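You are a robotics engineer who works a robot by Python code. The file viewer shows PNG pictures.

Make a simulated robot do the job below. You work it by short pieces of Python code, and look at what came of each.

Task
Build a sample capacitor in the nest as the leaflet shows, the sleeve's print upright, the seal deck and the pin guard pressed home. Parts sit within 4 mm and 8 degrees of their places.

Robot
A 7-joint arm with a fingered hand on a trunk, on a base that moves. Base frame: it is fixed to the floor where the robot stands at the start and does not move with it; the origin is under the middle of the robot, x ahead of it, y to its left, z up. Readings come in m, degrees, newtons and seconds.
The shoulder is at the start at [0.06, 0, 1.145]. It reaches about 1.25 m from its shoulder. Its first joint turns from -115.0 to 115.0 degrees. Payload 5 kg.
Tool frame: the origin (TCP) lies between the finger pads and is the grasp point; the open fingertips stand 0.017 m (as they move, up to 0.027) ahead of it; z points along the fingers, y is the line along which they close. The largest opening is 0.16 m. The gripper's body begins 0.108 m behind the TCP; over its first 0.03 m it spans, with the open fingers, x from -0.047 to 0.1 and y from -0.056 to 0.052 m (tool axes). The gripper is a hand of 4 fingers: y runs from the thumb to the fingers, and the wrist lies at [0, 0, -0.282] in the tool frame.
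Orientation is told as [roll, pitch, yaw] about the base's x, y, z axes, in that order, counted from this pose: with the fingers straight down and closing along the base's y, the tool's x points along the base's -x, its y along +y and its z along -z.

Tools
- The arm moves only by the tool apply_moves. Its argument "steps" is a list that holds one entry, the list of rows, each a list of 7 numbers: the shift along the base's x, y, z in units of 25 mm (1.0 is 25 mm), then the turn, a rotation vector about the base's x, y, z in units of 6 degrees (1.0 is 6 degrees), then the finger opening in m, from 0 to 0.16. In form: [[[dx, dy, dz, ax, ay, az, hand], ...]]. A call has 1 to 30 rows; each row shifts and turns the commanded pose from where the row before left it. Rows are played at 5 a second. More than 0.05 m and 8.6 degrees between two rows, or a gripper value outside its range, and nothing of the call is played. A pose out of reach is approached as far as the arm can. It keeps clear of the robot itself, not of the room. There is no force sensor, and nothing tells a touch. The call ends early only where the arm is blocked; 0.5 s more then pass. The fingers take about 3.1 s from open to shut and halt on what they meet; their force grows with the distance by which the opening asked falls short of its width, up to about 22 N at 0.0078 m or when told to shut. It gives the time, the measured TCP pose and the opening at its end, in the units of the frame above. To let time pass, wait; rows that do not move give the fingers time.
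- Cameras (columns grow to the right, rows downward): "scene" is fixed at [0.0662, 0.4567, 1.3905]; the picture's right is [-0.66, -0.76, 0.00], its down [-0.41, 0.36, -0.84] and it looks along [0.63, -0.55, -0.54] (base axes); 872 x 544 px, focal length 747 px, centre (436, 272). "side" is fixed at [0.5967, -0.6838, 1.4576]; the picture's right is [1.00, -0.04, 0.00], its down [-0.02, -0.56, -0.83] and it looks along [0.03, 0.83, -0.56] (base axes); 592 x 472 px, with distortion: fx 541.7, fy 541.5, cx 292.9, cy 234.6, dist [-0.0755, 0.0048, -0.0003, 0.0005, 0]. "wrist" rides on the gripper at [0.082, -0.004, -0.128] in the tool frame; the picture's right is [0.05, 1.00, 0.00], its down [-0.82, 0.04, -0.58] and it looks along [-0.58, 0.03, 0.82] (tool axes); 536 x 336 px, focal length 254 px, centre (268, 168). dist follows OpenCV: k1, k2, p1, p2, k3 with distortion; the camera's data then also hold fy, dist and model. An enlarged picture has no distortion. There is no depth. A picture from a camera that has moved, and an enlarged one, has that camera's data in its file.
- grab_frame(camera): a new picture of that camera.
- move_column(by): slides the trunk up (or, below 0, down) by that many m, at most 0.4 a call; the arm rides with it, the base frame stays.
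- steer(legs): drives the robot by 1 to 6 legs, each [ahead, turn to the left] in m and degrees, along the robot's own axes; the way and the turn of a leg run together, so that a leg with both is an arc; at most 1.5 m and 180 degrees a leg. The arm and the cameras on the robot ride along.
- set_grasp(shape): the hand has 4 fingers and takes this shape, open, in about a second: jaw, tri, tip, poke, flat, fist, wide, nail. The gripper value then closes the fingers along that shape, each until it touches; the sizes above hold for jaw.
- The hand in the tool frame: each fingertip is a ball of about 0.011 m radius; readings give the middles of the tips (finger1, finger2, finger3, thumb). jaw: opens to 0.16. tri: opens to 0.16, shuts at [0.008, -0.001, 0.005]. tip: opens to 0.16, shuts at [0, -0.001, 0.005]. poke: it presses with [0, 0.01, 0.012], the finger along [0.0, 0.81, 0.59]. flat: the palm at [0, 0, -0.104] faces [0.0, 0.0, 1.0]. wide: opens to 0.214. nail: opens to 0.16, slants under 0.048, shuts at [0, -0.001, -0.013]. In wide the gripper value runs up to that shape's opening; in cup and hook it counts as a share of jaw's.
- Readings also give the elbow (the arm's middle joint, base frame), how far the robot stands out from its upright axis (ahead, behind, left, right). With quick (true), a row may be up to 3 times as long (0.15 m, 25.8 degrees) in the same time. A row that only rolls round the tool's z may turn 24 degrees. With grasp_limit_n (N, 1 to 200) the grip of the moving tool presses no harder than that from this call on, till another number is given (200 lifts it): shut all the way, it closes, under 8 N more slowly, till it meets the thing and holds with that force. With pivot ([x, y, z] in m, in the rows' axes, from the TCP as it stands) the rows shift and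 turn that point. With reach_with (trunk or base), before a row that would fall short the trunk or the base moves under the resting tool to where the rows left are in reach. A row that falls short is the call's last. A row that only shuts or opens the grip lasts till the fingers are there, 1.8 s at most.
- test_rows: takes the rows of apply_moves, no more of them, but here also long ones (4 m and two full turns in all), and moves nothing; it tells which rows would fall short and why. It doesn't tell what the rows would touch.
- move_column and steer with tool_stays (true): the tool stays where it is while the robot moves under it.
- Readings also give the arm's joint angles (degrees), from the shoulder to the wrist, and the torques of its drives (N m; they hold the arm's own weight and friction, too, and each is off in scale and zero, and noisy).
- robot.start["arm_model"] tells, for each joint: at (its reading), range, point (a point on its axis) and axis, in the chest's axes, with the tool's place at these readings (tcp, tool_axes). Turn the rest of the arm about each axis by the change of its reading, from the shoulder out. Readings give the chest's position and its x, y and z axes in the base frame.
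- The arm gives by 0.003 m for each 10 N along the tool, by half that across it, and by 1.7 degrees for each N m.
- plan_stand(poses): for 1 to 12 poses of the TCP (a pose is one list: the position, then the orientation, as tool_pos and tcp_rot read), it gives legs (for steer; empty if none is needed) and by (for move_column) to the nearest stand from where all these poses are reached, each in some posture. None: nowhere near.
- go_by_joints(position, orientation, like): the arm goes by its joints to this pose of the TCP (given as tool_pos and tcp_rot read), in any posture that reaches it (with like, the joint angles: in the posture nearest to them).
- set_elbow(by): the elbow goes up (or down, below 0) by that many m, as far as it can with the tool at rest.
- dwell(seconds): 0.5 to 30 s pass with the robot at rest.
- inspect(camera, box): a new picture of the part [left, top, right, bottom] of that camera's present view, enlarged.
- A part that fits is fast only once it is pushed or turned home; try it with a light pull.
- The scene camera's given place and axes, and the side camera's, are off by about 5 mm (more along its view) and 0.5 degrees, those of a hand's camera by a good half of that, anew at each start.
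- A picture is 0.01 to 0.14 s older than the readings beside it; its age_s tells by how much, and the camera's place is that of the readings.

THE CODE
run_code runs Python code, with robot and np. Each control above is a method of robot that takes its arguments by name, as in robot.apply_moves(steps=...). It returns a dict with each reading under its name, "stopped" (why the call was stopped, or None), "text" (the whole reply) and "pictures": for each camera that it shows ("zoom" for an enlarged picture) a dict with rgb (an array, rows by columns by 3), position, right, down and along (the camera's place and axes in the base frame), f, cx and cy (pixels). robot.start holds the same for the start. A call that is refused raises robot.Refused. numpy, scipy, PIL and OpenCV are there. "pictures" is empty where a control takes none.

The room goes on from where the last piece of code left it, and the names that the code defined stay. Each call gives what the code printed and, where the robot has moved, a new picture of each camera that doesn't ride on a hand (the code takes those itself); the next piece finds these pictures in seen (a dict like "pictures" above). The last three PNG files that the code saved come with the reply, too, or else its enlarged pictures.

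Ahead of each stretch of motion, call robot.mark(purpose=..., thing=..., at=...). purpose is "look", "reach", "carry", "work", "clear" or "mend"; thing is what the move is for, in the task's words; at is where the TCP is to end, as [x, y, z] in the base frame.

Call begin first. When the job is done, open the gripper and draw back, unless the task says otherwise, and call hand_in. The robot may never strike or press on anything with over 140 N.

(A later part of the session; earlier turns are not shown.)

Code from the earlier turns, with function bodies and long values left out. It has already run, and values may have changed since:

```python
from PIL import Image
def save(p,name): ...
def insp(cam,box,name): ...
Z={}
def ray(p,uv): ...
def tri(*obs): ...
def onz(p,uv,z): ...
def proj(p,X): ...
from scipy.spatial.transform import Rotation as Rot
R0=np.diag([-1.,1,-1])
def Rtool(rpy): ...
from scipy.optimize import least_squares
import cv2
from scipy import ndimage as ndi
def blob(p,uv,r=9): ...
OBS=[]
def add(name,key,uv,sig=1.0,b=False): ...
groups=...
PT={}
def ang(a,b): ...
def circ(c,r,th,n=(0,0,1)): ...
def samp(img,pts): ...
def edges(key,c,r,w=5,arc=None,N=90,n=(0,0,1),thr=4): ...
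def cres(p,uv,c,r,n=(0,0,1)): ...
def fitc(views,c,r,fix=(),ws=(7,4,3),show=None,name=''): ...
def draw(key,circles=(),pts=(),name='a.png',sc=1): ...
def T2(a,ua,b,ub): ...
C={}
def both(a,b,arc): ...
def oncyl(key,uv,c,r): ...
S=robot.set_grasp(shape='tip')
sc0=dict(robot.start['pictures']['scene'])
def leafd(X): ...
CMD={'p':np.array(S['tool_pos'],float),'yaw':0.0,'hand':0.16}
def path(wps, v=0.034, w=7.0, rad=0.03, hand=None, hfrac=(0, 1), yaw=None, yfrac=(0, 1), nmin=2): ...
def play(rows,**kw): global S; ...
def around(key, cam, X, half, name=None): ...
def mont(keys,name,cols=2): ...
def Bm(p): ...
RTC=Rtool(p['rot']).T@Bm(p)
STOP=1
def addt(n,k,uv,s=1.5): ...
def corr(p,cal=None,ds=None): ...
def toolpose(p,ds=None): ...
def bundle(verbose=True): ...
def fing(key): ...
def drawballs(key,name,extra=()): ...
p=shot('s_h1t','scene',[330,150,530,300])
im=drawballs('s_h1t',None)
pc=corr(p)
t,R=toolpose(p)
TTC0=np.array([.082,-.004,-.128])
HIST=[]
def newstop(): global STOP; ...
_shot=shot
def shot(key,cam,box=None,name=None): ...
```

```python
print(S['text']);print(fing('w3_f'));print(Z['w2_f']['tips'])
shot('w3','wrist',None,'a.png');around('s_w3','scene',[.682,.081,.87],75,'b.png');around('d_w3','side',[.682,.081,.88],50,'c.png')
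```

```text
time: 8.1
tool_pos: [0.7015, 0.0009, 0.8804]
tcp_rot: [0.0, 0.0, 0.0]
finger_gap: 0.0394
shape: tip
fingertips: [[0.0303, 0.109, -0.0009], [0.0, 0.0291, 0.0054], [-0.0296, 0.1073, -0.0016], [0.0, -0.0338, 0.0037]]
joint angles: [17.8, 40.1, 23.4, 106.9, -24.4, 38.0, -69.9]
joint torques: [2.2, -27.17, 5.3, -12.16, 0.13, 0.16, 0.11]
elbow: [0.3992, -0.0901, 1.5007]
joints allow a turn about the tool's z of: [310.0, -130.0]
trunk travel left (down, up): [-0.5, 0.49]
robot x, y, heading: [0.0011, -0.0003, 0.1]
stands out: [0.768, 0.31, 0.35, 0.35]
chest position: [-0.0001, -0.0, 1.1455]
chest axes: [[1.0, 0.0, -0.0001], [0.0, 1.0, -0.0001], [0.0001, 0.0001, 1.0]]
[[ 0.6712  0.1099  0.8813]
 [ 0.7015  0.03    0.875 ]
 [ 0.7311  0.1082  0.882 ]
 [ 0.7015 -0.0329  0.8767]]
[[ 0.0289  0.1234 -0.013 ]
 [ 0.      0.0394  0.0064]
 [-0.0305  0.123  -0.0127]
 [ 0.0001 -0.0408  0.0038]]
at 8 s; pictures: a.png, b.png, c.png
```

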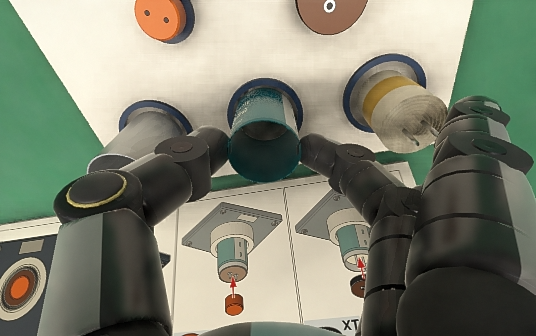

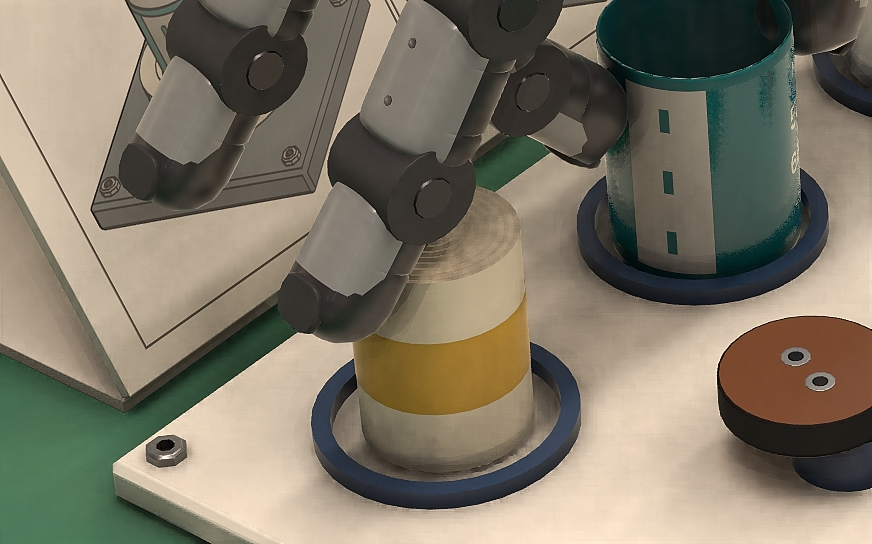

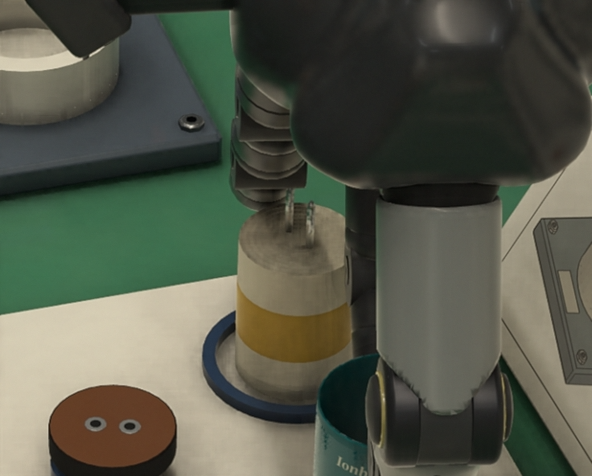

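```python
C['wind']=fitc(['s_wind','d_wind'],(PT['pinA_base']+PT['pinB_base'])/2,.018,name='wind before')
fitc([('s_w3',[(0,150)]),('d_w3',[(-120,60)])],C['wind'][:3],.018,name='wind now',fix=(2,3))
for uv in [(409,344),(413,406),(417,466)]: print('stripe',oncyl('s_h3',uv,C['slv']+[.0001,-.0003,0,0],.0212))
robot.mark(purpose='carry',thing='sleeve',at=[0.6004,0.2422,0.888])
CMD['hand']=0.0
rows=path([[.702,.0005,.972],[.6004,.2422,.972],[.6004,.2422,.915]],yaw=69.5,yfrac=(.12,.9),rad=.05,v=.032)
print(robot.test_rows(steps=[rows])['text'])
play(rows);newstop()
shot('w4','wrist',None,'a.png');around('s_h4','scene',[.6025,.242,.875],90,'b.png');around('d_h4','side',[.6025,.242,.875],50,'c.png')
```

```text
wind before c [682.2   81.27 879.86] D 35.88 med res 0.26 176
wind now c [682.56  80.5  879.86] D 36.00 med res 0.31 73
stripe (np.float64(124.28270604125258), np.float64(0.8739783942422573))
stripe (np.float64(124.65602115450547), np.float64(0.8579318516988523))
stripe (np.float64(125.10280911824108), np.float64(0.8421152097002351))
every row is in reach
fingertips at the last pose, as now bent (base frame): [[0.488, 0.252, 0.915], [0.572, 0.252, 0.908], [0.51, 0.308, 0.915], [0.631, 0.231, 0.91]]
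rows 19 stopped None t 12.3 cmd [0.6004 0.2422 0.915 ] 69.5 meas [0.5991, 0.2426, 0.9123] [-0.1, -0.1, 69.4] gap 0.0394
  tips [0.0, 0.0291, 0.0054] [0.0, -0.0338, 0.0037] joints [8.4, 38.4, 41.6, 114.4, -38.3, 41.7, -102.5]
stop 4 tool_pos-cmd [-1.3  0.4 -2.7] cam-cmd [-1.3  1.4 -3.4] rot [-0.11  0.07 69.49]
at 12 s; pictures: scene, side, a.png, b.png, c.png
```

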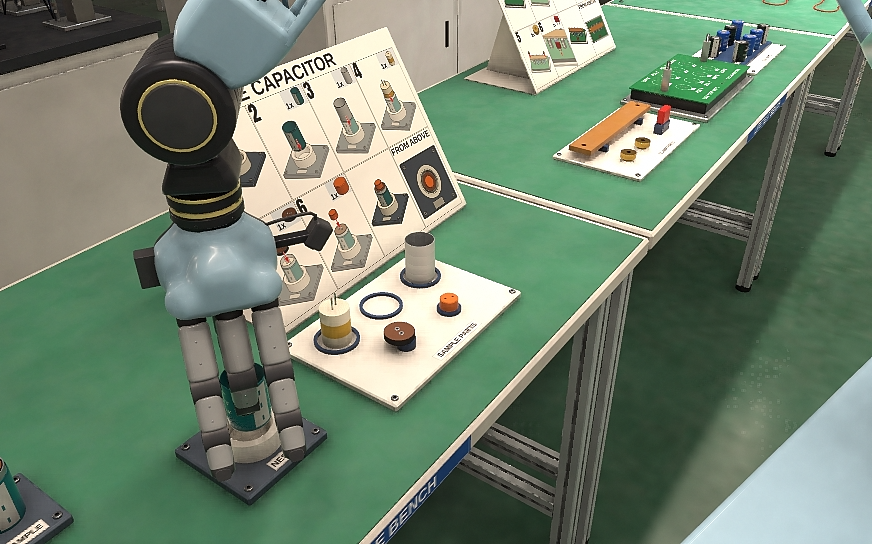

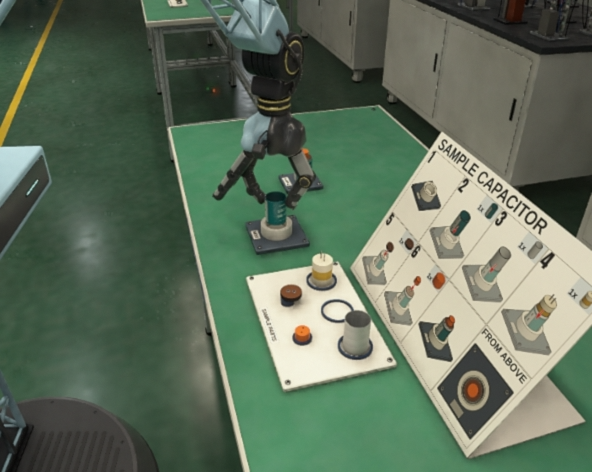

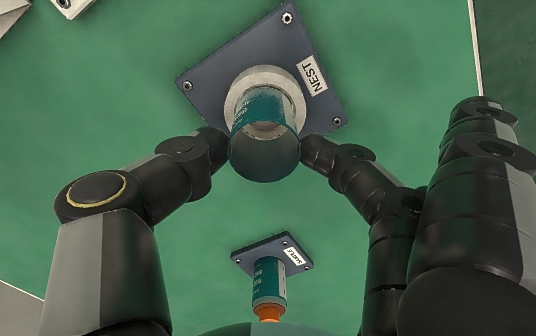

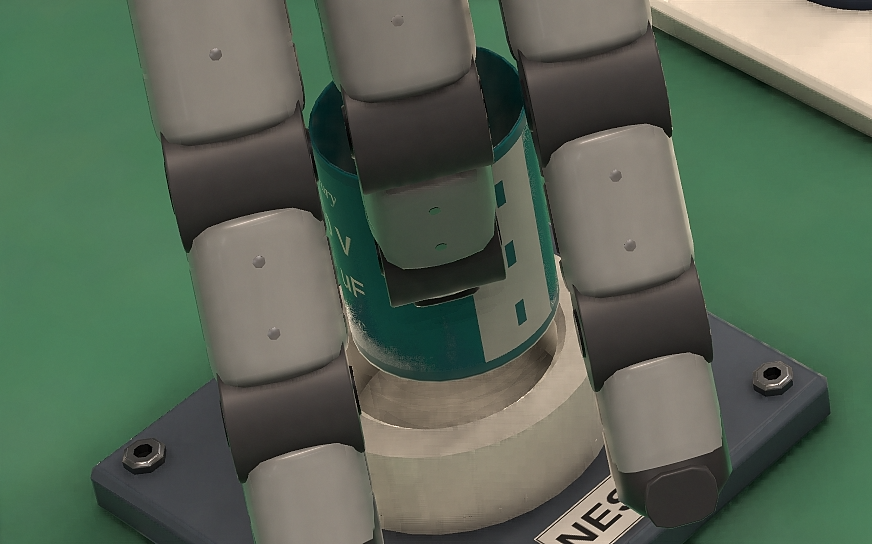

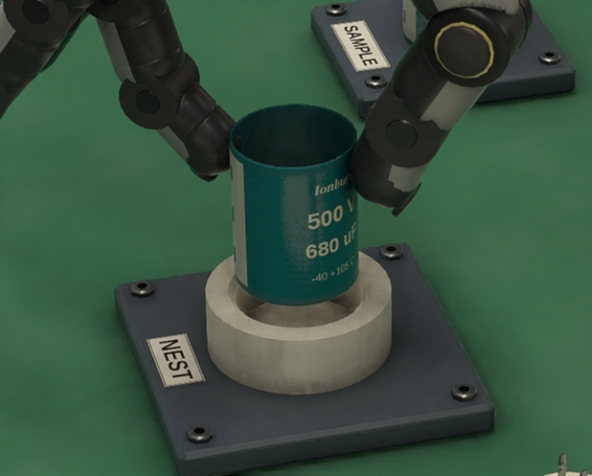

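```python
def auto(name,key,X=None,r=14,sig=1.5):
    # dark hole nearest to where the point should be
    p=Z[key];u=proj(corr(p),PT[name]);g=ndi.gaussian_filter(p['rgb'].astype(float).max(2),2.5)
    H,Wd=g.shape;x0,y0=int(max(u[0]-r,0)),int(max(u[1]-r,0));w=g[y0:int(u[1]+r),x0:int(u[0]+r)]
    j,i=np.unravel_index(w.argmin(),w.shape);return u,(i+x0,j+y0)
for n in groups[0][:4]: around('w4_'+n,'wrist',PT[n],45)
mont(['w4_'+n for n in groups[0][:4]],'a.png')
for n in groups[0][:4]: print(n,proj(corr(Z['w4_'+n]),PT[n]))
shot('w4_f','wrist',[168,60,368,186],'b.png')
```

```text
nest_scr_fl [267.2839 167.9838]
nest_scr_fr [266.169  167.4125]
nest_scr_nr [265.3084  84.011 ]
nest_scr_nl [265.8693 166.6528]
at 12 s; pictures: a.png, b.png
```

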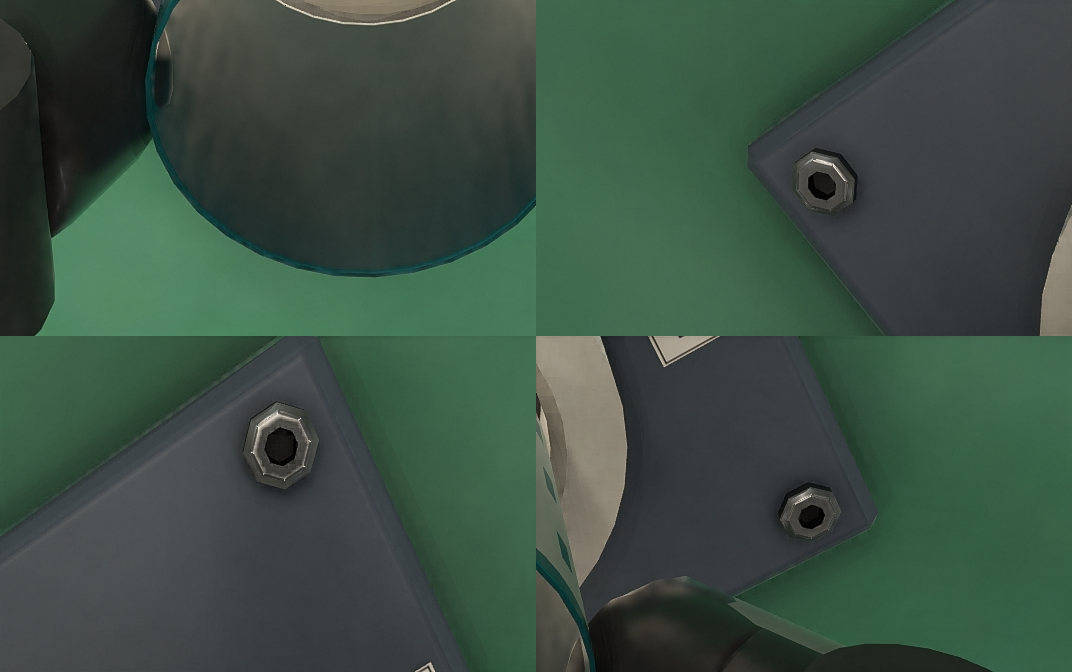

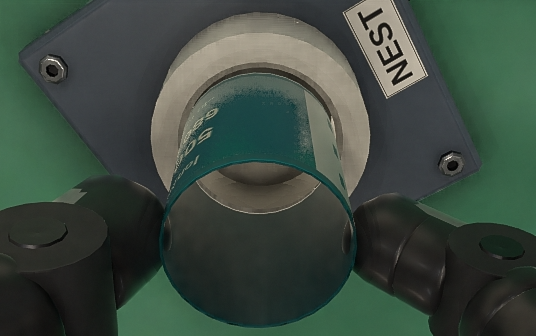

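```python
add('nest_scr_fr','w4_nest_scr_fr',(821.5-536,184),1.5);add('nest_scr_nr','w4_nest_scr_nr',(281,446-336),1.5);add('nest_scr_nl','w4_nest_scr_nl',(811.5-536,516.5-336),1.5)
add('nest_scr_nl','s_h4',(143,450),1,True);add('nest_scr_nr','s_h4',(772,374),1,True)
# tool pose of a stop: the wrist camera's own reading, less its nominal mount
for k,p in Z.items():
    if 'stop' in p:
        w=[q for q in Z.values() if q.get('stop')==p['stop'] and q['cam']=='wrist'][0]
        p['tcp_read']=p.get('tcp_read',p['tcp']);R=Bm(w)@RTC.T
        p['tcp']=w['position']-R@TTC0;p['rot']=Rot.from_matrix(R@R0).as_euler('xyz',degrees=True)
def newstop():
    global STOP,POSE
    STOP+=1
    p=robot.grab_frame(camera='wrist')['pictures']['wrist'];R=Bm(p)@RTC.T
    a=np.array(S['tool_pos']);b=p['position']-R@TTC0;POSE=(b,Rot.from_matrix(R@R0).as_euler('xyz',degrees=True))
    print('stop',STOP,'tool_pos-cmd',np.round((a-CMD['p'])*1000,1),'cam-cmd',np.round((b-CMD['p'])*1000,1),'rot',np.round(POSE[1],2))
    HIST.append((STOP,CMD['p'].copy(),a,b))
def shot(key,cam,box=None,name=None):
    p=_shot(key,cam,box,name);p['stop']=STOP;p['tcp_read']=p['tcp'];p['tcp'],p['rot']=POSE;return p
POSE=(Z['w4']['tcp'],Z['w4']['rot'])
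old=PT['nest_scr_nr'].copy();bundle()
def refit():
    nc=np.mean([PT[k] for k in groups[0][:4]],0)
    C['nest']=fitc(['s_nest','d_nest'],nc+[0,0,.0194],.03186,name='nest')
    C['can']=fitc(['s_slv','d_can'],T2('s_slv',(461,77),'d_can',(367,88)),.0192,name='can')
    C['wind']=fitc(['s_wind','d_wind'],(PT['pinA_base']+PT['pinB_base'])/2,.018,name='wind')
    C['deck']=fitc(['s_wind','d_wind'],(PT['deckh1']+PT['deckh2'])/2,.018,name='deck')
    C['guard']=fitc(['s_trayR','d_can'],(PT['guard1']+PT['guard2'])/2-[0,0,.001],.0119,name='guard')
refit()
t0=T2('d_h4',(293,136),'w4_f',(258,240));print(t0)
top=fitc(['d_h4','w4_f',('s_h4',[(-130,-50),(90,150)])],t0,.0207,name='top',ws=(10,6,3))
bot=fitc([('d_h4',[(-75,75)]),('w4_f',[(-50,50)]),('s_h4',[(-75,75)])],top[:3]-[0,0,.054],.0205,name='bottom',ws=(12,6,3))
print('tilt deg',np.degrees((top-bot)[:2]/.054),'bot-nest',(bot-C['nest'])*1000)
for k,n in(('d_h4','a.png'),('w4_f','b.png'),('s_h4','c.png')): draw(k,[top,bot,C['nest']],name=n)
```

```text
scene [ 0.62  0.26 -4.09] [-0.02  0.05  0.18]
side [-0.01  2.1   6.45] [-0.12 -0.13 -0.34]
wrist [ 0.34  0.31 -1.28] [-0.31  0.08 -0.01]
cost 1009.1243552013592 sd guard1 mm [0.6531 0.5631 2.3355] sd wrist [0.7416 1.3353 1.9101]
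deckh1 [0.6271 0.0293 0.8538] [[0.5, 0.3], [-0.1, -0.3], [0.1, 0.6]]
deckh2 [0.6173 0.0307 0.8538] [[0.2, 0.1], [0.3, -0.3]]
guard1 [ 0.6383 -0.0574  0.8516] [[0.1, -0.2], [0.0, -0.3], [0.1, -0.0], [-0.2, -0.0], [0.2, -0.1]]
guard2 [ 0.6354 -0.0669  0.8516] [[0.1, 0.2], [-0.1, -0.0], [0.0, 0.1], [-0.0, 0.0], [0.0, 0.2]]
nest_scr_fl [0.6334 0.2974 0.8369] [[-0.3, -0.2], [-0.3, 0.5]]
nest_scr_fr [0.655  0.2081 0.8369] [[-0.3, -0.5], [-0.3, 0.4], [0.0, -0.4], [-0.3, 0.3]]
nest_scr_nl [0.5448 0.276  0.8369] [[-1.1, -1.1], [1.4, 0.1], [-0.8, 1.1], [304.0, 198.2]]
nest_scr_nr [0.566  0.1867 0.8369] [[-0.4, 0.0], [0.3, -0.0], [0.6, -1.1], [-0.7, -0.1]]
pinA_base [0.6767 0.0857 0.8812] [[0.2, 0.3], [0.4, -0.1]]
pinA_tip [0.6763 0.0857 0.8982] [[-0.3, 0.1], [-1.0, -0.4], [-0.8, 0.4]]
pinB_base [0.682  0.0775 0.8812] [[-0.1, -0.3], [-0.3, 0.0]]
pinB_tip [0.6819 0.0775 0.8982] [[-0.1, 0.2], [-0.4, -0.5], [-0.6, 0.2]]
samp_fr [0.7014 0.4394 0.8369] [[-0.7, -1.7], [-0.9, 0.1]]
samp_nl [0.6175 0.4846 0.8369] [[-0.0, -0.0]]
samp_nr [0.632  0.4231 0.8369] [[0.2, 0.0], [0.1, -0.7]]
tray_fl [0.7093 0.1309 0.835 ] [[-0.5, -0.9], [0.3, 0.2], [0.2, -1.9]]
tray_fr [ 0.768  -0.1135  0.835 ] [[-0.0, -0.0]]
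tray_nl [0.5525 0.0931 0.835 ] [[0.0, 0.0]]
tray_nr [ 0.6112 -0.1516  0.835 ] [[0.0, 0.4], [-0.2, 0.7], [0.7, 1.7]]
{'f3a': array([-0.03  ,  0.0976, -0.0637]), 'f3b': array([-0.0301,  0.1059, -0.0545]), 'f1a': array([ 0.0301,  0.0975, -0.0638]), 'f1b': array([ 0.0301,  0.1059, -0.0545])}
{0: (array([-0.1 , -0.05, -0.14]), array([ 0.01, -0.06, -0.  ])), 1: (array([0.07, 0.14, 0.05]), array([0.  , 0.03, 0.05])), 4: (array([ 0.04, -0.09,  0.1 ]), array([-0.  , -0.  , -0.02]))}
nest c [599.7  242.06 856.37] D 63.71 med res 0.24 180
can c [718.87 -83.34 892.37] D 38.20 med res 0.27 173
wind c [679.21  81.63 881.31] D 35.85 med res 0.26 175
deck c [622.23  29.92 853.69] D 36.67 med res 0.25 177
guard c [636.93 -62.23 850.5 ] D 23.83 med res 0.25 176
[0.5982 0.2355 0.9204]
top c [598.96 239.02 918.89] D 41.60 med res 0.48 204
bottom c [599.2  239.07 865.4 ] D 42.32 med res 0.48 96
tilt deg [-0.2551 -0.0519] bot-nest [ -0.5041  -2.9995   9.0349 -10.6962]
at 12 s; pictures: a.png, b.png, c.png
```

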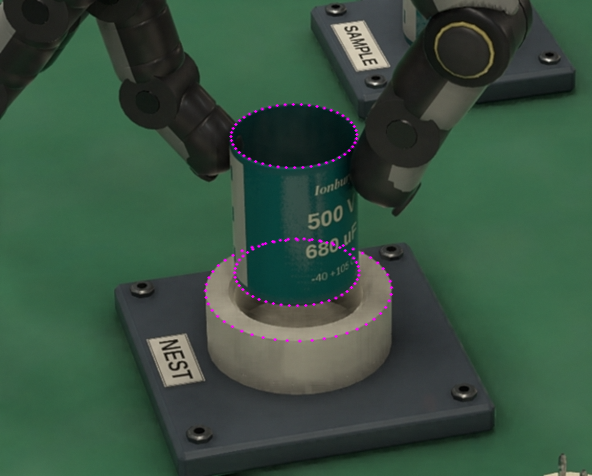

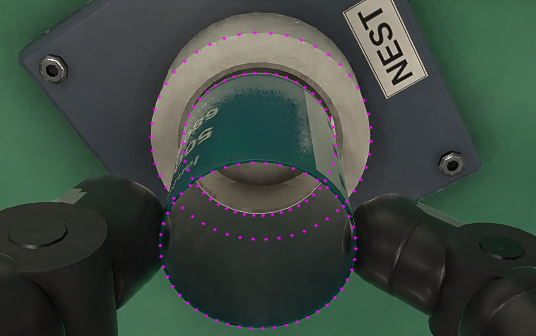

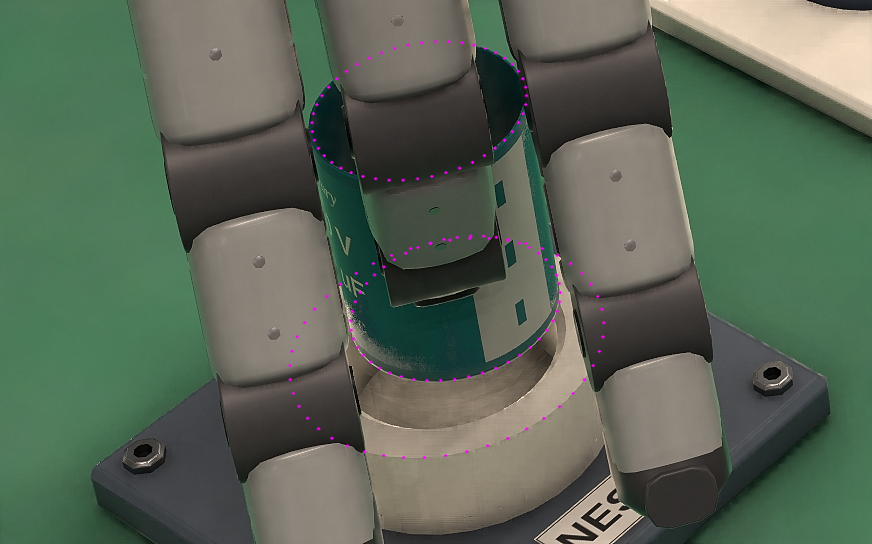

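```python
OBS[:]=[(('nest_scr_fl',)+o[1:] if (o[0]=='nest_scr_nl' and o[1]=='s_h4') else o) for o in OBS]
bundle(False);refit()
top=fitc(['d_h4','w4_f',('s_h4',[(-130,-50),(90,150)])],top[:3],.0207,name='top',ws=(10,6,3))
bot=fitc([('d_h4',[(-75,75)]),('w4_f',[(-50,50)]),('s_h4',[(-75,75)])],top[:3]-[0,0,.054],.0211,name='bottom',ws=(8,6,3))
print('tilt deg',np.degrees((top-bot)[:2]/.054),'bot-nest',(bot-C['nest'])*1000)
for uv in [(501,194),(511,254),(521,312)]: print('stripe',oncyl('s_h4',uv,(top+bot)/2,.0212))
print(POSE, 'top in tool',Rtool(POSE[1]).T@(top[:3]-POSE[0])*1000)
```

```text
scene [-0.63 -0.22 -3.91] [-0.08  0.13  0.17]
side [-0.37  2.    5.89] [-0.14 -0.1  -0.32]
wrist [ 0.37  0.25 -0.95] [-0.28  0.07 -0.02]
cost 9.39171543323419 sd guard1 mm [0.65   0.5596 2.3185] sd wrist [0.7359 1.3281 1.8947]
nest c [599.87 242.14 855.99] D 63.70 med res 0.25 180
can c [718.82 -83.38 891.84] D 38.16 med res 0.25 175
wind c [679.29  81.65 880.86] D 35.84 med res 0.26 176
deck c [622.25  29.94 853.24] D 36.68 med res 0.25 174
guard c [636.9  -62.25 850.01] D 23.84 med res 0.25 177
top c [598.99 239.1  918.52] D 41.61 med res 0.47 201
bottom c [599.34 239.08 865.08] D 42.47 med res 0.40 96
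tilt deg [-0.3755  0.0268] bot-nest [ -0.524   -3.0667   9.0974 -10.6143]
stripe (np.float64(-167.1633383496577), np.float64(0.9073163904467156))
stripe (np.float64(-167.41981449379279), np.float64(0.8914336438323912))
stripe (np.float64(-167.45848985727974), np.float64(0.8756501240221358))
(array([0.5991, 0.2436, 0.9116]), array([-0.1059,  0.0696, 69.4935])) top in tool [ 4.2535 -1.4342 -6.9147]
at 12 s; pictures: none, as the robot has not moved
```

```python
def sync():
    CMD['p']=(POSE[0]+np.array(S['tool_pos']))/2
sync();p0=CMD['p'].copy()
play(path([p0+[.0006,.003,-.005],p0+[.0006,.003,-.0266]],yaw=70.1,yfrac=(0,.3),rad=.003,v=.006));newstop()
shot('w5_f','wrist',[168,60,368,186]);around('s_h5','scene',[.6,.242,.865],90);around('d_h5','side',[.6,.242,.865],50)
top=fitc(['d_h5','w5_f',('s_h5',[(-130,-50),(90,150)])],top[:3]+[.0006,.003,-.0266],.0207,name='top',ws=(10,6,3))
print((top-C['nest'])*1000)
for k,n in(('d_h5','a.png'),('w5_f','b.png')): draw(k,[top,C['nest']],name=n)
```

```text
rows 7 stopped None t 14.0 cmd [0.5997 0.2461 0.8853] 70.1 meas [0.599, 0.2462, 0.8866] [0.0, 0.0, 69.9] gap 0.0394
  tips [0.0, 0.0291, 0.0054] [0.0, -0.0338, 0.0037] joints [6.7, 40.5, 39.6, 114.4, -40.4, 39.6, -101.2]
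stop 5 tool_pos-cmd [-0.7  0.1  1.3] cam-cmd [0.  0.2 1.5] rot [-0.01  0.02 70.04]
top c [599.51 241.95 893.29] D 41.79 med res 0.31 210
[ -0.3573  -0.1939  37.3003 -10.9545]
at 14 s; pictures: scene, side, a.png, b.png
```

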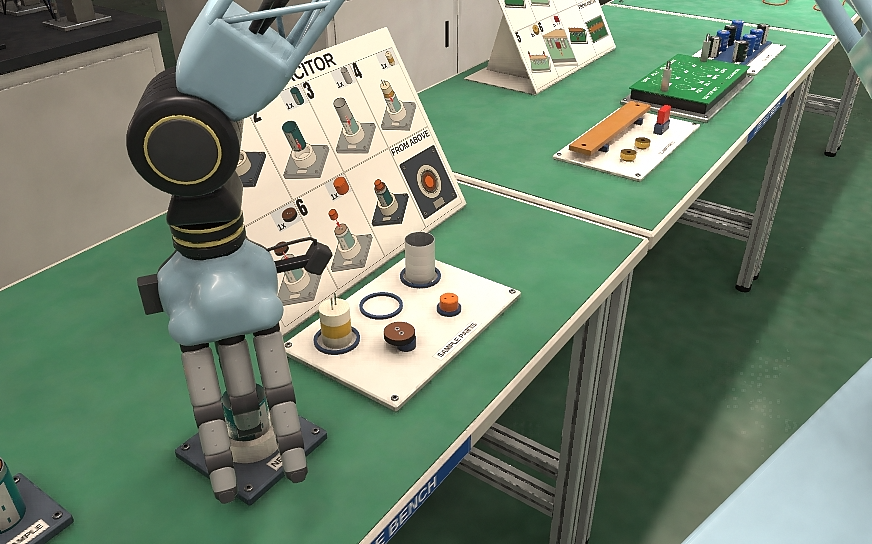

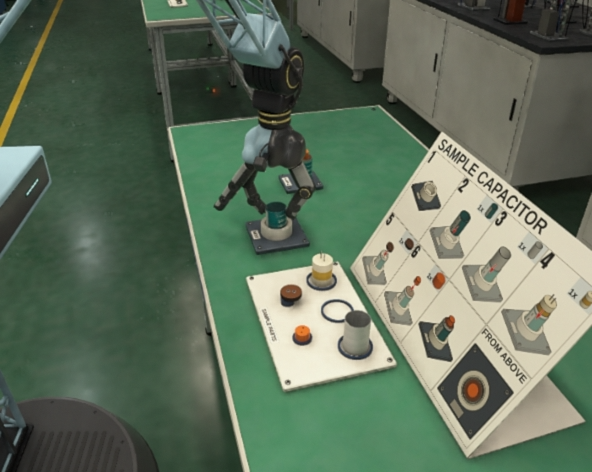

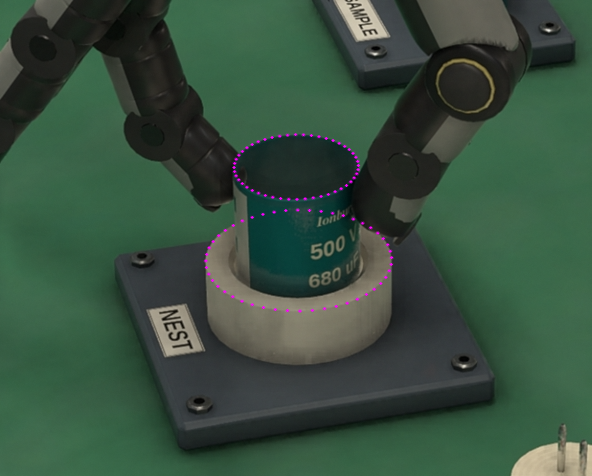

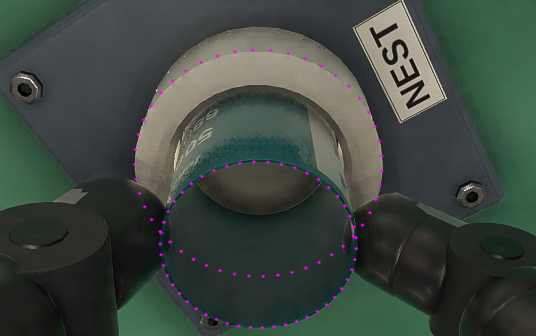

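```python
add('nest_scr_fr','w5_f',(26,89),1.5);add('nest_scr_nl','w5_f',(471,197),1.5)
b1=onz(corr(sc0),(283,335),.826);b2=onz(corr(sc0),(466,206),.826);t1=T2('s0',(162,108),'d_leaf',(378,17))
nL=np.cross(b2-b1,t1-b1);nL/=np.linalg.norm(nL);nL*=np.sign(nL[2])
HP=np.array([[-.03,.124,-.014],[-.015,-.095,-.05],[-.015,-.07,-.02],[-.012,-.055,.015],[-.08,-.03,-.13],[-.02,-.09,-.09]])
for nm,z in(('can',.892),('wind',.881)):
  for yaw in(40,55,70,90):
    print(nm,yaw,np.round(leafd(np.array([*C[nm][:2],z])+HP@Rtool([0,0,yaw]).T)*1000))
```

```text
can 40 [122.  67.  62.  53.  80.  84.]
can 55 [150.  51.  50.  44.  84.  70.]
can 70 [174.  39.  43.  38.  93.  59.]
can 90 [197.  31.  38.  35. 112.  54.]
wind 40 [116.  61.  56.  47.  74.  78.]
wind 55 [144.  45.  44.  38.  78.  63.]
wind 70 [168.  33.  37.  32.  87.  53.]
wind 90 [191.  25.  32.  29. 106.  48.]
at 14 s; pictures: none, as the robot has not moved
```

```python
play([[0,0,-.04,0,0,0,0.0]])
robot.mark(purpose='clear',thing='sleeve',at=[0.5997,0.2461,0.93])
play([[0,0,0,0,0,0,0.056]])
tg=np.array([.7175,-.0829,.8913])-[.001,-.0006,.002]
robot.mark(purpose='reach',thing='can',at=[.7175,-.0829,.8913])
p0=CMD['p'].copy()
play(path([[p0[0],p0[1],.95],[tg[0],tg[1],.95],tg],rad=.04,v=.036));newstop()
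shot('w6_f','wrist',[178,100,358,213]);around('s_h6','scene',C['can'][:3],75);around('d_h6','side',C['can'][:3],50)
around('s_n6','scene',[.6,.242,.87],75);around('d_n6','side',[.6,.242,.87],50)
C['slv']=fitc(['s_n6','d_n6'],top[:3]-[0,0,.001],.0207,name='sleeve in nest');print((C['slv']-C['nest'])*1000)
print('can in tool',Rtool(POSE[1]).T@(C['can'][:3]-POSE[0])*1000)
drawballs('w6_f','a.png',[C['can']]);drawballs('s_h6','b.png',[C['can']]);drawballs('d_h6','c.png',[C['can']]);
```

```text
rows 1 stopped None t 14.4 cmd [0.5997 0.2461 0.8843] 70.1 meas [0.5991, 0.2464, 0.8865] [0.0, 0.0, 69.9] gap 0.0394
  tips [0.0, 0.0291, 0.0054] [0.0, -0.0338, 0.0037] joints [6.6, 40.5, 39.6, 114.4, -40.5, 39.6, -101.1]
rows 1 stopped None t 16.1 cmd [0.5997 0.2461 0.8843] 70.1 meas [0.5991, 0.2463, 0.8865] [0.0, 0.0, 69.9] gap 0.0559
  tips [0.0004, 0.0388, 0.0062] [0.0002, -0.0414, 0.0047] joints [6.6, 40.6, 39.6, 114.4, -40.5, 39.6, -101.1]
rows 18 stopped None t 20.1 cmd [ 0.7165 -0.0823  0.8893] 70.1 meas [0.7164, -0.0824, 0.889] [0.1, 0.0, 69.9] gap 0.0559
  tips [0.0004, 0.0388, 0.0062] [0.0002, -0.0414, 0.0047] joints [36.5, 45.8, 40.1, 103.5, -40.0, 45.9, -135.7]
stop 6 tool_pos-cmd [-0.1 -0.1 -0.3] cam-cmd [ 1.5 -0.3  0.6] rot [-0.08  0.02 69.99]
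sleeve in nest c [599.78 242.05 892.01] D 41.13 med res 0.45 173
[ -0.0849  -0.0988  36.0267 -11.283 ]
can in tool [ 0.4525 -1.0875 -1.9766]
at 20 s; pictures: scene, side, a.png, b.png, c.png
```

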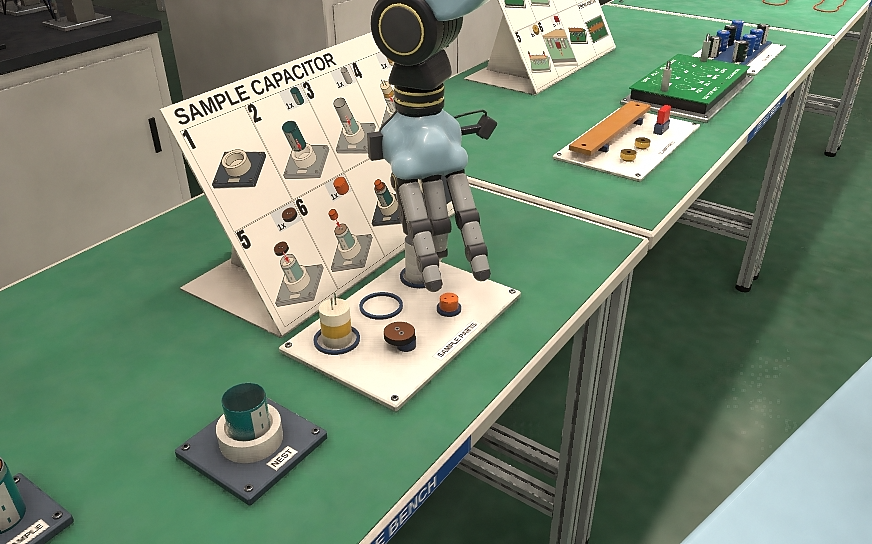

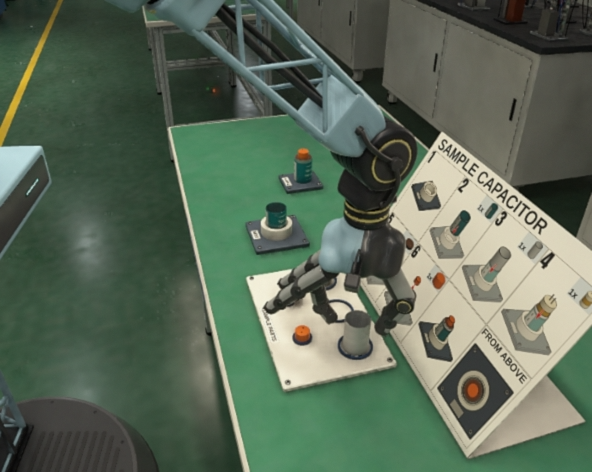

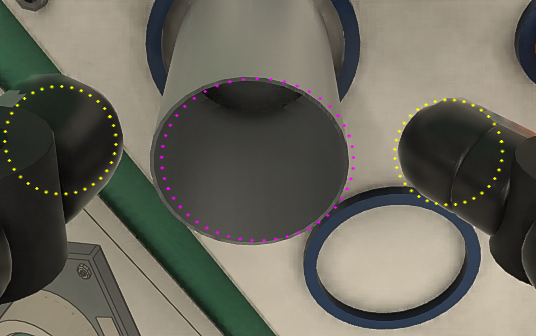

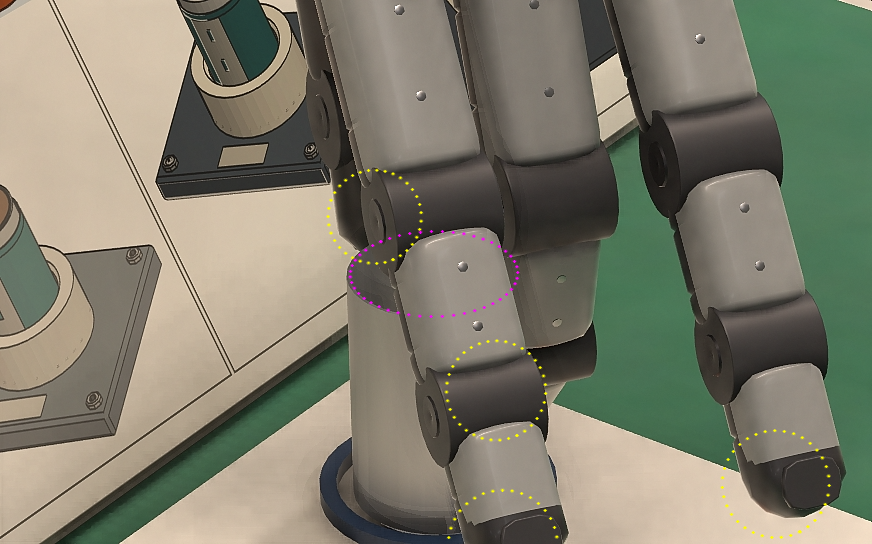

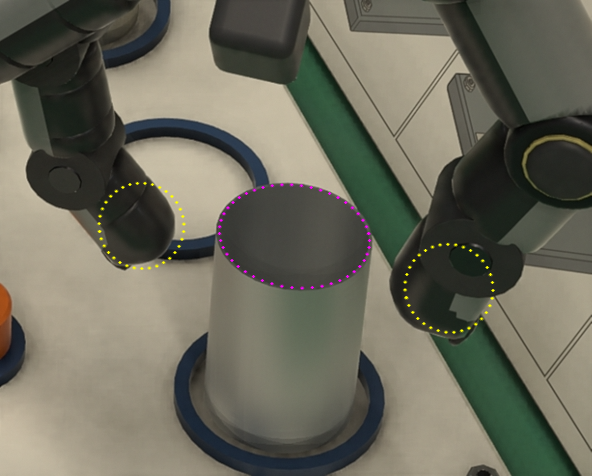

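```python
def intool(X,key): t,R=toolpose(Z[key]);return R.T@(np.asarray(X)[:3]-t)
x=fitc(['w6_f'],C['can'][:3],.0191,name='can wrist free',ws=(10,5,3),fix=(3,));print(intool(x,'w6_f')*1000)
x=fitc(['w6_f'],C['can'][:3],.0191,name='can wrist z fixed',ws=(10,5,3),fix=(2,));print(intool(x,'w6_f')*1000)
# the sleeve as it stood before the first grasp, and in the grasp
s0=fitc(['s_slv','d_wind'],T2('s_slv',(242,254),'d_wind',(452,278)),.0207,name='slv0')
for k in('w2_f','w3_f'):
    x=fitc([k],s0[:3],.0207,name=k,ws=(12,6,3),fix=(2,));print(intool(x,k)*1000)
draw('w6_f',[fitc(['w6_f'],C['can'][:3],.0191,ws=(10,5,3),fix=(2,))],name='a.png',sc=2)
```

```text
can wrist free c [719.49 -86.35 896.68] D 38.20 med res 0.23 87
[ 3.0127 -2.7473 -6.8112]
can wrist z fixed c [720.54 -83.39 891.84] D 39.71 med res 0.23 87
[-0.1302 -2.7115 -1.9746]
slv0 c [699.1   -0.95 885.93] D 41.36 med res 0.28 180
w2_f c [698.6   -0.05 885.93] D 42.35 med res 0.40 83
[ 3.8361  0.9376 -4.7171]
w3_f c [697.92  -0.19 885.93] D 42.65 med res 0.43 82
[ 3.3266 -1.3383 -4.8267]
 c [720.54 -83.39 891.84] D 39.71 med res 0.23 87
at 20 s; pictures: a.png
```

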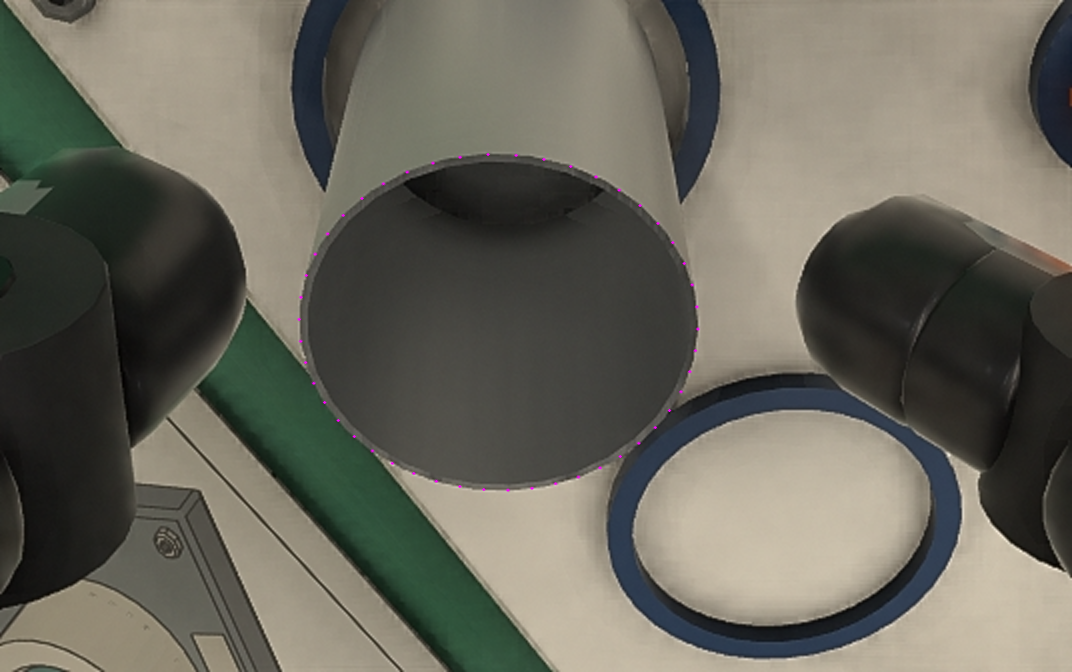

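```python
play([[.056,-.02,.05,0,0,0,.050],[0,0,0,0,0,0,0.0]],grasp_limit_n=8);newstop()
shot('w7_f','wrist',[178,100,358,213]);around('d_h7','side',C['can'][:3]-[0,0,.02],50)
x=fitc(['w7_f'],C['can'][:3],.0199,name='can wrist z fixed',ws=(12,5,3),fix=(2,));CANT=intool(x,'w7_f');print(CANT*1000)
x2=fitc(['d_h7'],C['can'][:3],.0191,name='can side',fix=(2,))
draw('w7_f',[x],name='a.png');draw('d_h7',[C['can']],name='b.png')
```

```text
rows 2 stopped None t 22.0 cmd [ 0.7179 -0.0828  0.8905] 70.1 meas [0.7193, -0.0845, 0.8924] [0.0, 0.0, 69.9] gap 0.0355
  tips [-0.0001, 0.027, 0.006] [-0.0005, -0.0313, 0.0032] joints [36.5, 45.8, 40.2, 103.2, -39.9, 46.1, -135.8]
stop 7 tool_pos-cmd [ 1.4 -1.7  1.9] cam-cmd [ 0.6 -0.6  1.3] rot [-0.16 -0.04 69.94]
can wrist z fixed c [720.1  -82.87 891.84] D 40.01 med res 0.24 77
[-1.0768 -1.2741  0.0052]
can side c [719.29 -83.12 891.84] D 39.63 med res 0.23 76
at 22 s; pictures: scene, side, a.png, b.png
```

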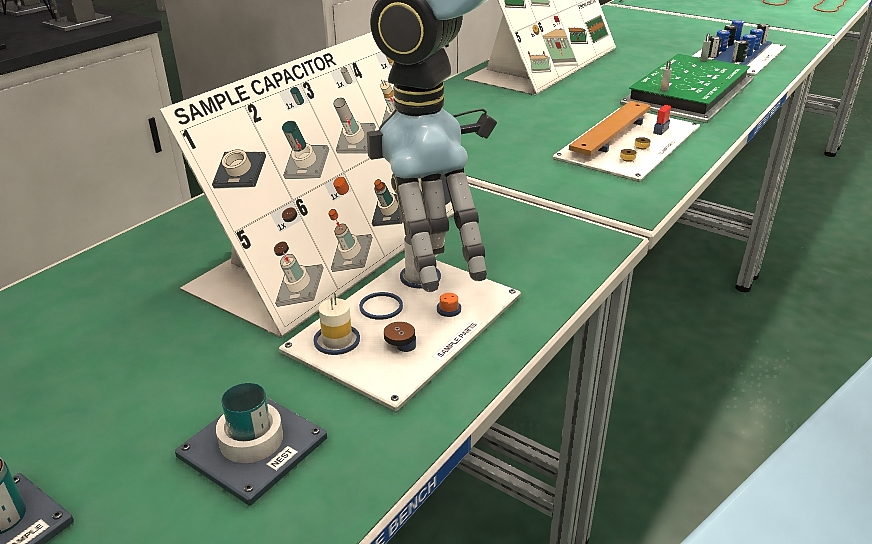

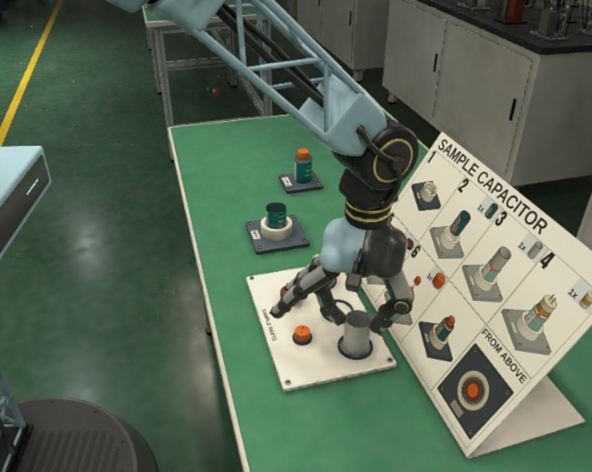

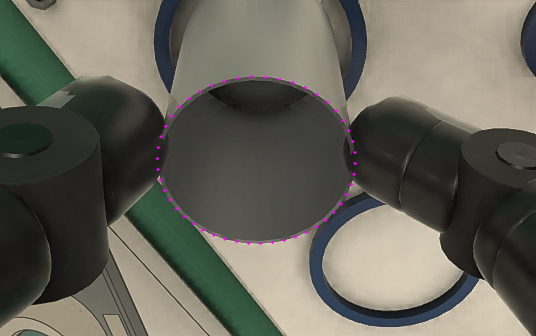

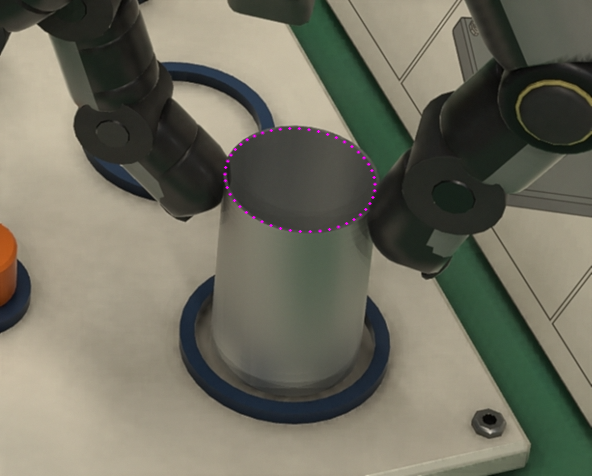

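```python
robot.mark(purpose='carry',thing='can',at=[.5982,.2415,.903])
p0=CMD['p'].copy();tg=np.array([.5986,.2413,.958])
play(path([[p0[0],p0[1],.985],[tg[0],tg[1],.985],tg],rad=.05,v=.032));newstop()
shot('w8_f','wrist',[168,60,368,186]);around('s_h8','scene',[.6,.242,.915],90);around('d_h8','side',[.6,.242,.92],55)
t,R=toolpose(Z['w8_f']);g=t+R@CANT
top=fitc(['d_h8','w8_f'],g,.0199,name='top',ws=(10,6,3));print(intool(top,'w8_f')*1000)
for k,n in(('d_h8','a.png'),('w8_f','b.png'),('s_h8','c.png')): draw(k,[top,C['slv']],name=n)
```

```text
rows 20 stopped None t 26.5 cmd [0.5986 0.2413 0.958 ] 70.1 meas [0.5983, 0.2416, 0.961] [0.0, 0.0, 69.9] gap 0.0355
  tips [-0.0001, 0.027, 0.006] [-0.0005, -0.0313, 0.0032] joints [11.9, 35.1, 46.0, 113.7, -35.1, 46.0, -105.6]
stop 8 tool_pos-cmd [-0.3  0.3  3. ] cam-cmd [ 0.8 -0.6  2.2] rot [-0.11  0.12 69.99]
top c [601.   242.15 959.69] D 39.16 med res 0.52 155
[-1.9103 -0.9582  0.5338]
at 26 s; pictures: scene, side, a.png, b.png, c.png
```

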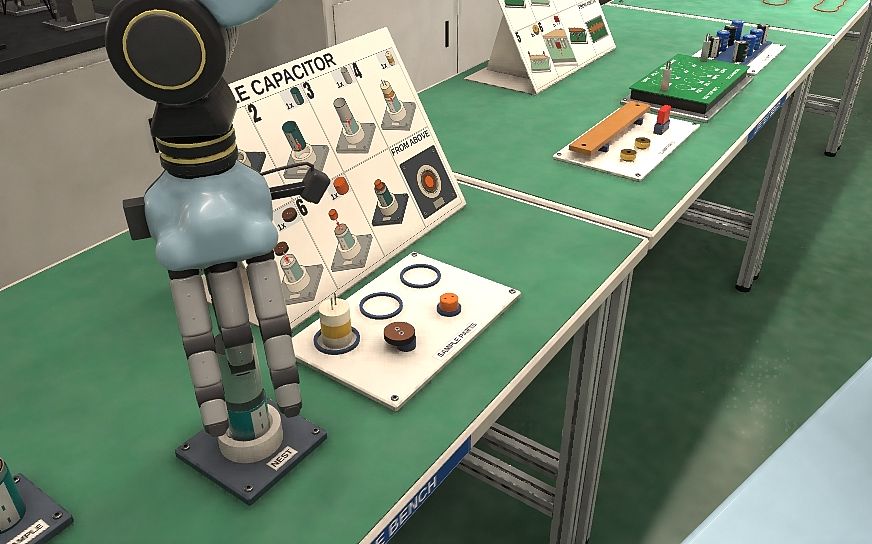

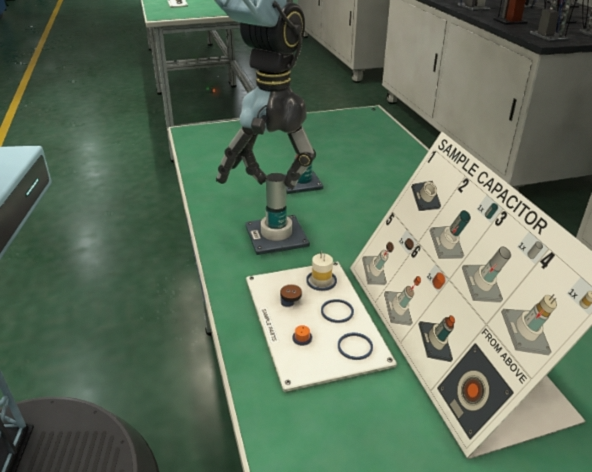

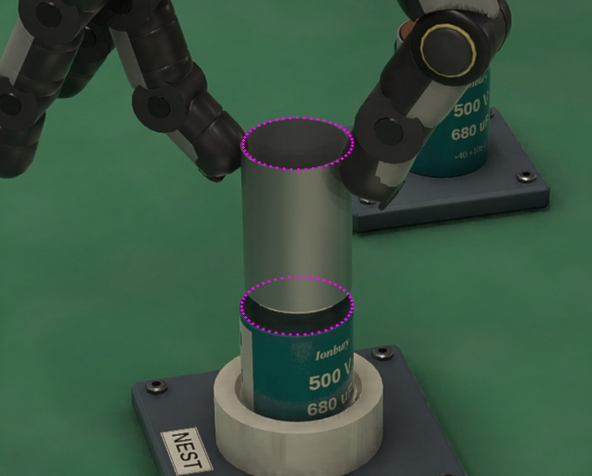

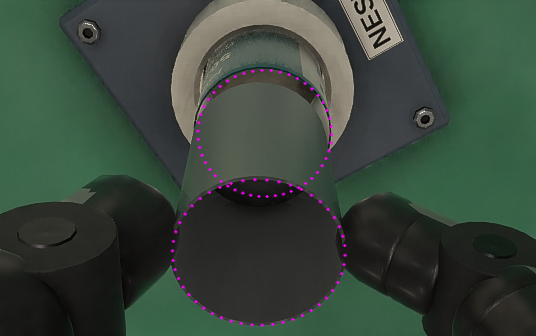

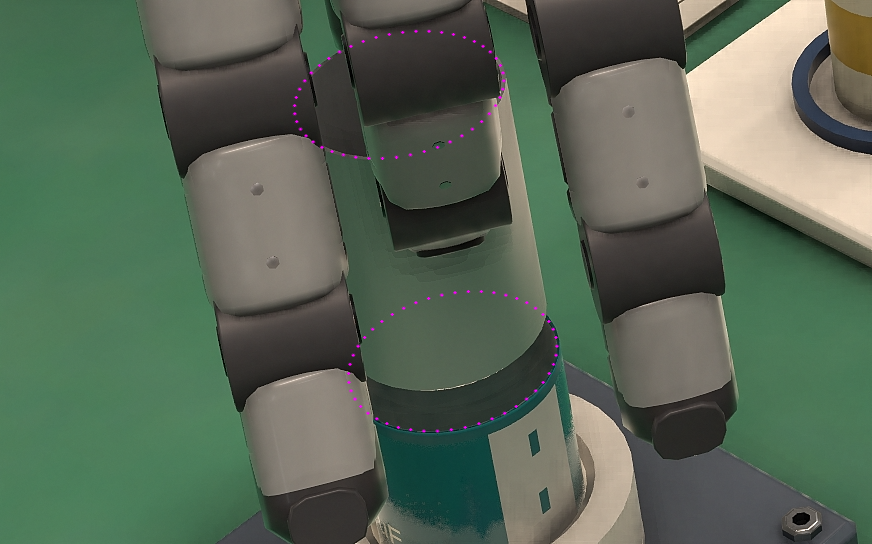

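```python
def silh(p,a,b,r,zs,side):
    X=a+(b-a)*((zs-a[2])/(b[2]-a[2]))[:,None];ax=(b-a)/np.linalg.norm(b-a)
    v=X-p['position'];v=v-(v@ax)[:,None]*ax;d=np.linalg.norm(v,axis=1)[:,None];v=v/d;n=np.cross(v,ax)*side
    s=r/d;return proj(p,X+r*(n*np.sqrt(1-s*s)-v*s))
def fitcyl(views,a,b,r,ws=(8,4,3),freer=False,name='',out=None):
    # views: (key, side +1 right / -1 left, z from, z to)
    a=np.array(a,float);b=np.array(b,float)
    for w in ws:
        E=[]
        for k,sd,z0,z1 in views:
            p=corr(Z[k]);img=ndi.gaussian_filter(p['rgb'].astype(float),(1,1,0));zs=np.linspace(z0,z1,25)
            P=silh(p,a,b,r,zs,sd);t=P[-1]-P[0];t/=np.linalg.norm(t);nn=np.array([t[1],-t[0]])
            s=np.arange(-w,w+.01,.25);g=np.linalg.norm(np.gradient(samp(img,P[:,None]+s[None,:,None]*nn),.25,axis=1),axis=2);i=g.argmax(1)
            ok=(i>0)&(i<len(s)-1)&(g.max(1)>2.5);E.append((p,sd,zs[ok],(P+s[i][:,None]*nn)[ok],nn))
        def f(y):
            y=y/1000;aa=np.r_[y[:2],a[2]];bb=np.r_[y[2:4],b[2]];rr=y[4]
            return np.concatenate([(silh(p,aa,bb,rr,zs,sd)-e)@nn for p,sd,zs,e,nn in E if len(zs)]+[[(rr-r)*(100 if freer else 1e5)]])
        s=least_squares(f,np.r_[a[:2],b[:2],r]*1000,loss='cauchy',f_scale=.7);y=s.x/1000;a[:2]=y[:2];b[:2]=y[2:4]
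    print(name,'bottom',np.round(a*1000,2),'top',np.round(b*1000,2),'D %.2f'%(y[4]*2000),'tilt',np.round(np.degrees((b-a)[:2]/(b-a)[2]),2),'res %.2f'%np.median(abs(s.fun)),[len(e[2]) for e in E])
    return a,b,y[4]
a,b,r=fitcyl([('d_h8',1,.905,.94),('d_h8',-1,.905,.945),('s_h8',1,.905,.955),('s_h8',-1,.912,.925),('w8_f',-1,.905,.945),('w8_f',1,.905,.945)],top[:3]-[0,0,.06],top[:3],.0199,freer=True,name='all')
a,b,r=fitcyl([('d_h8',1,.905,.94),('d_h8',-1,.905,.945),('s_h8',1,.905,.955)],top[:3]-[0,0,.06],top[:3],.0199,freer=True,name='fixed')
bot=fitc([('d_h8',[(-70,70)]),('s_h8',[(-50,70)])],a,.0187,name='bottom',ws=(8,4,3))
sl=fitc([('d_h8',[(-80,80)]),('s_h8',[(-50,80)])],C['slv'][:3],.0207,name='sleeve',ws=(5,3))
print(C['slv'])
draw('s_h8',[bot,sl],name='a.png')
```

```text
all bottom [601.01 241.63 899.69] top [601.33 242.09 959.69] D 40.21 tilt [0.31 0.44] res 0.69 [21, 24, 25, 16, 22, 24]
code31:5: RuntimeWarning: invalid value encountered in sqrt
  s=r/d;return proj(p,X+r*(n*np.sqrt(1-s*s)-v*s))
fixed bottom [600.4  241.74 899.69] top [600.31 242.28 959.69] D 39.72 tilt [-0.09  0.51] res 0.15 [25, 25, 25]
bottom c [600.61 241.58 900.28] D 37.81 med res 0.49 65
sleeve c [599.72 242.1  892.1 ] D 42.05 med res 0.39 71
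[0.5998 0.242  0.892  0.0206]
at 26 s; pictures: a.png
```

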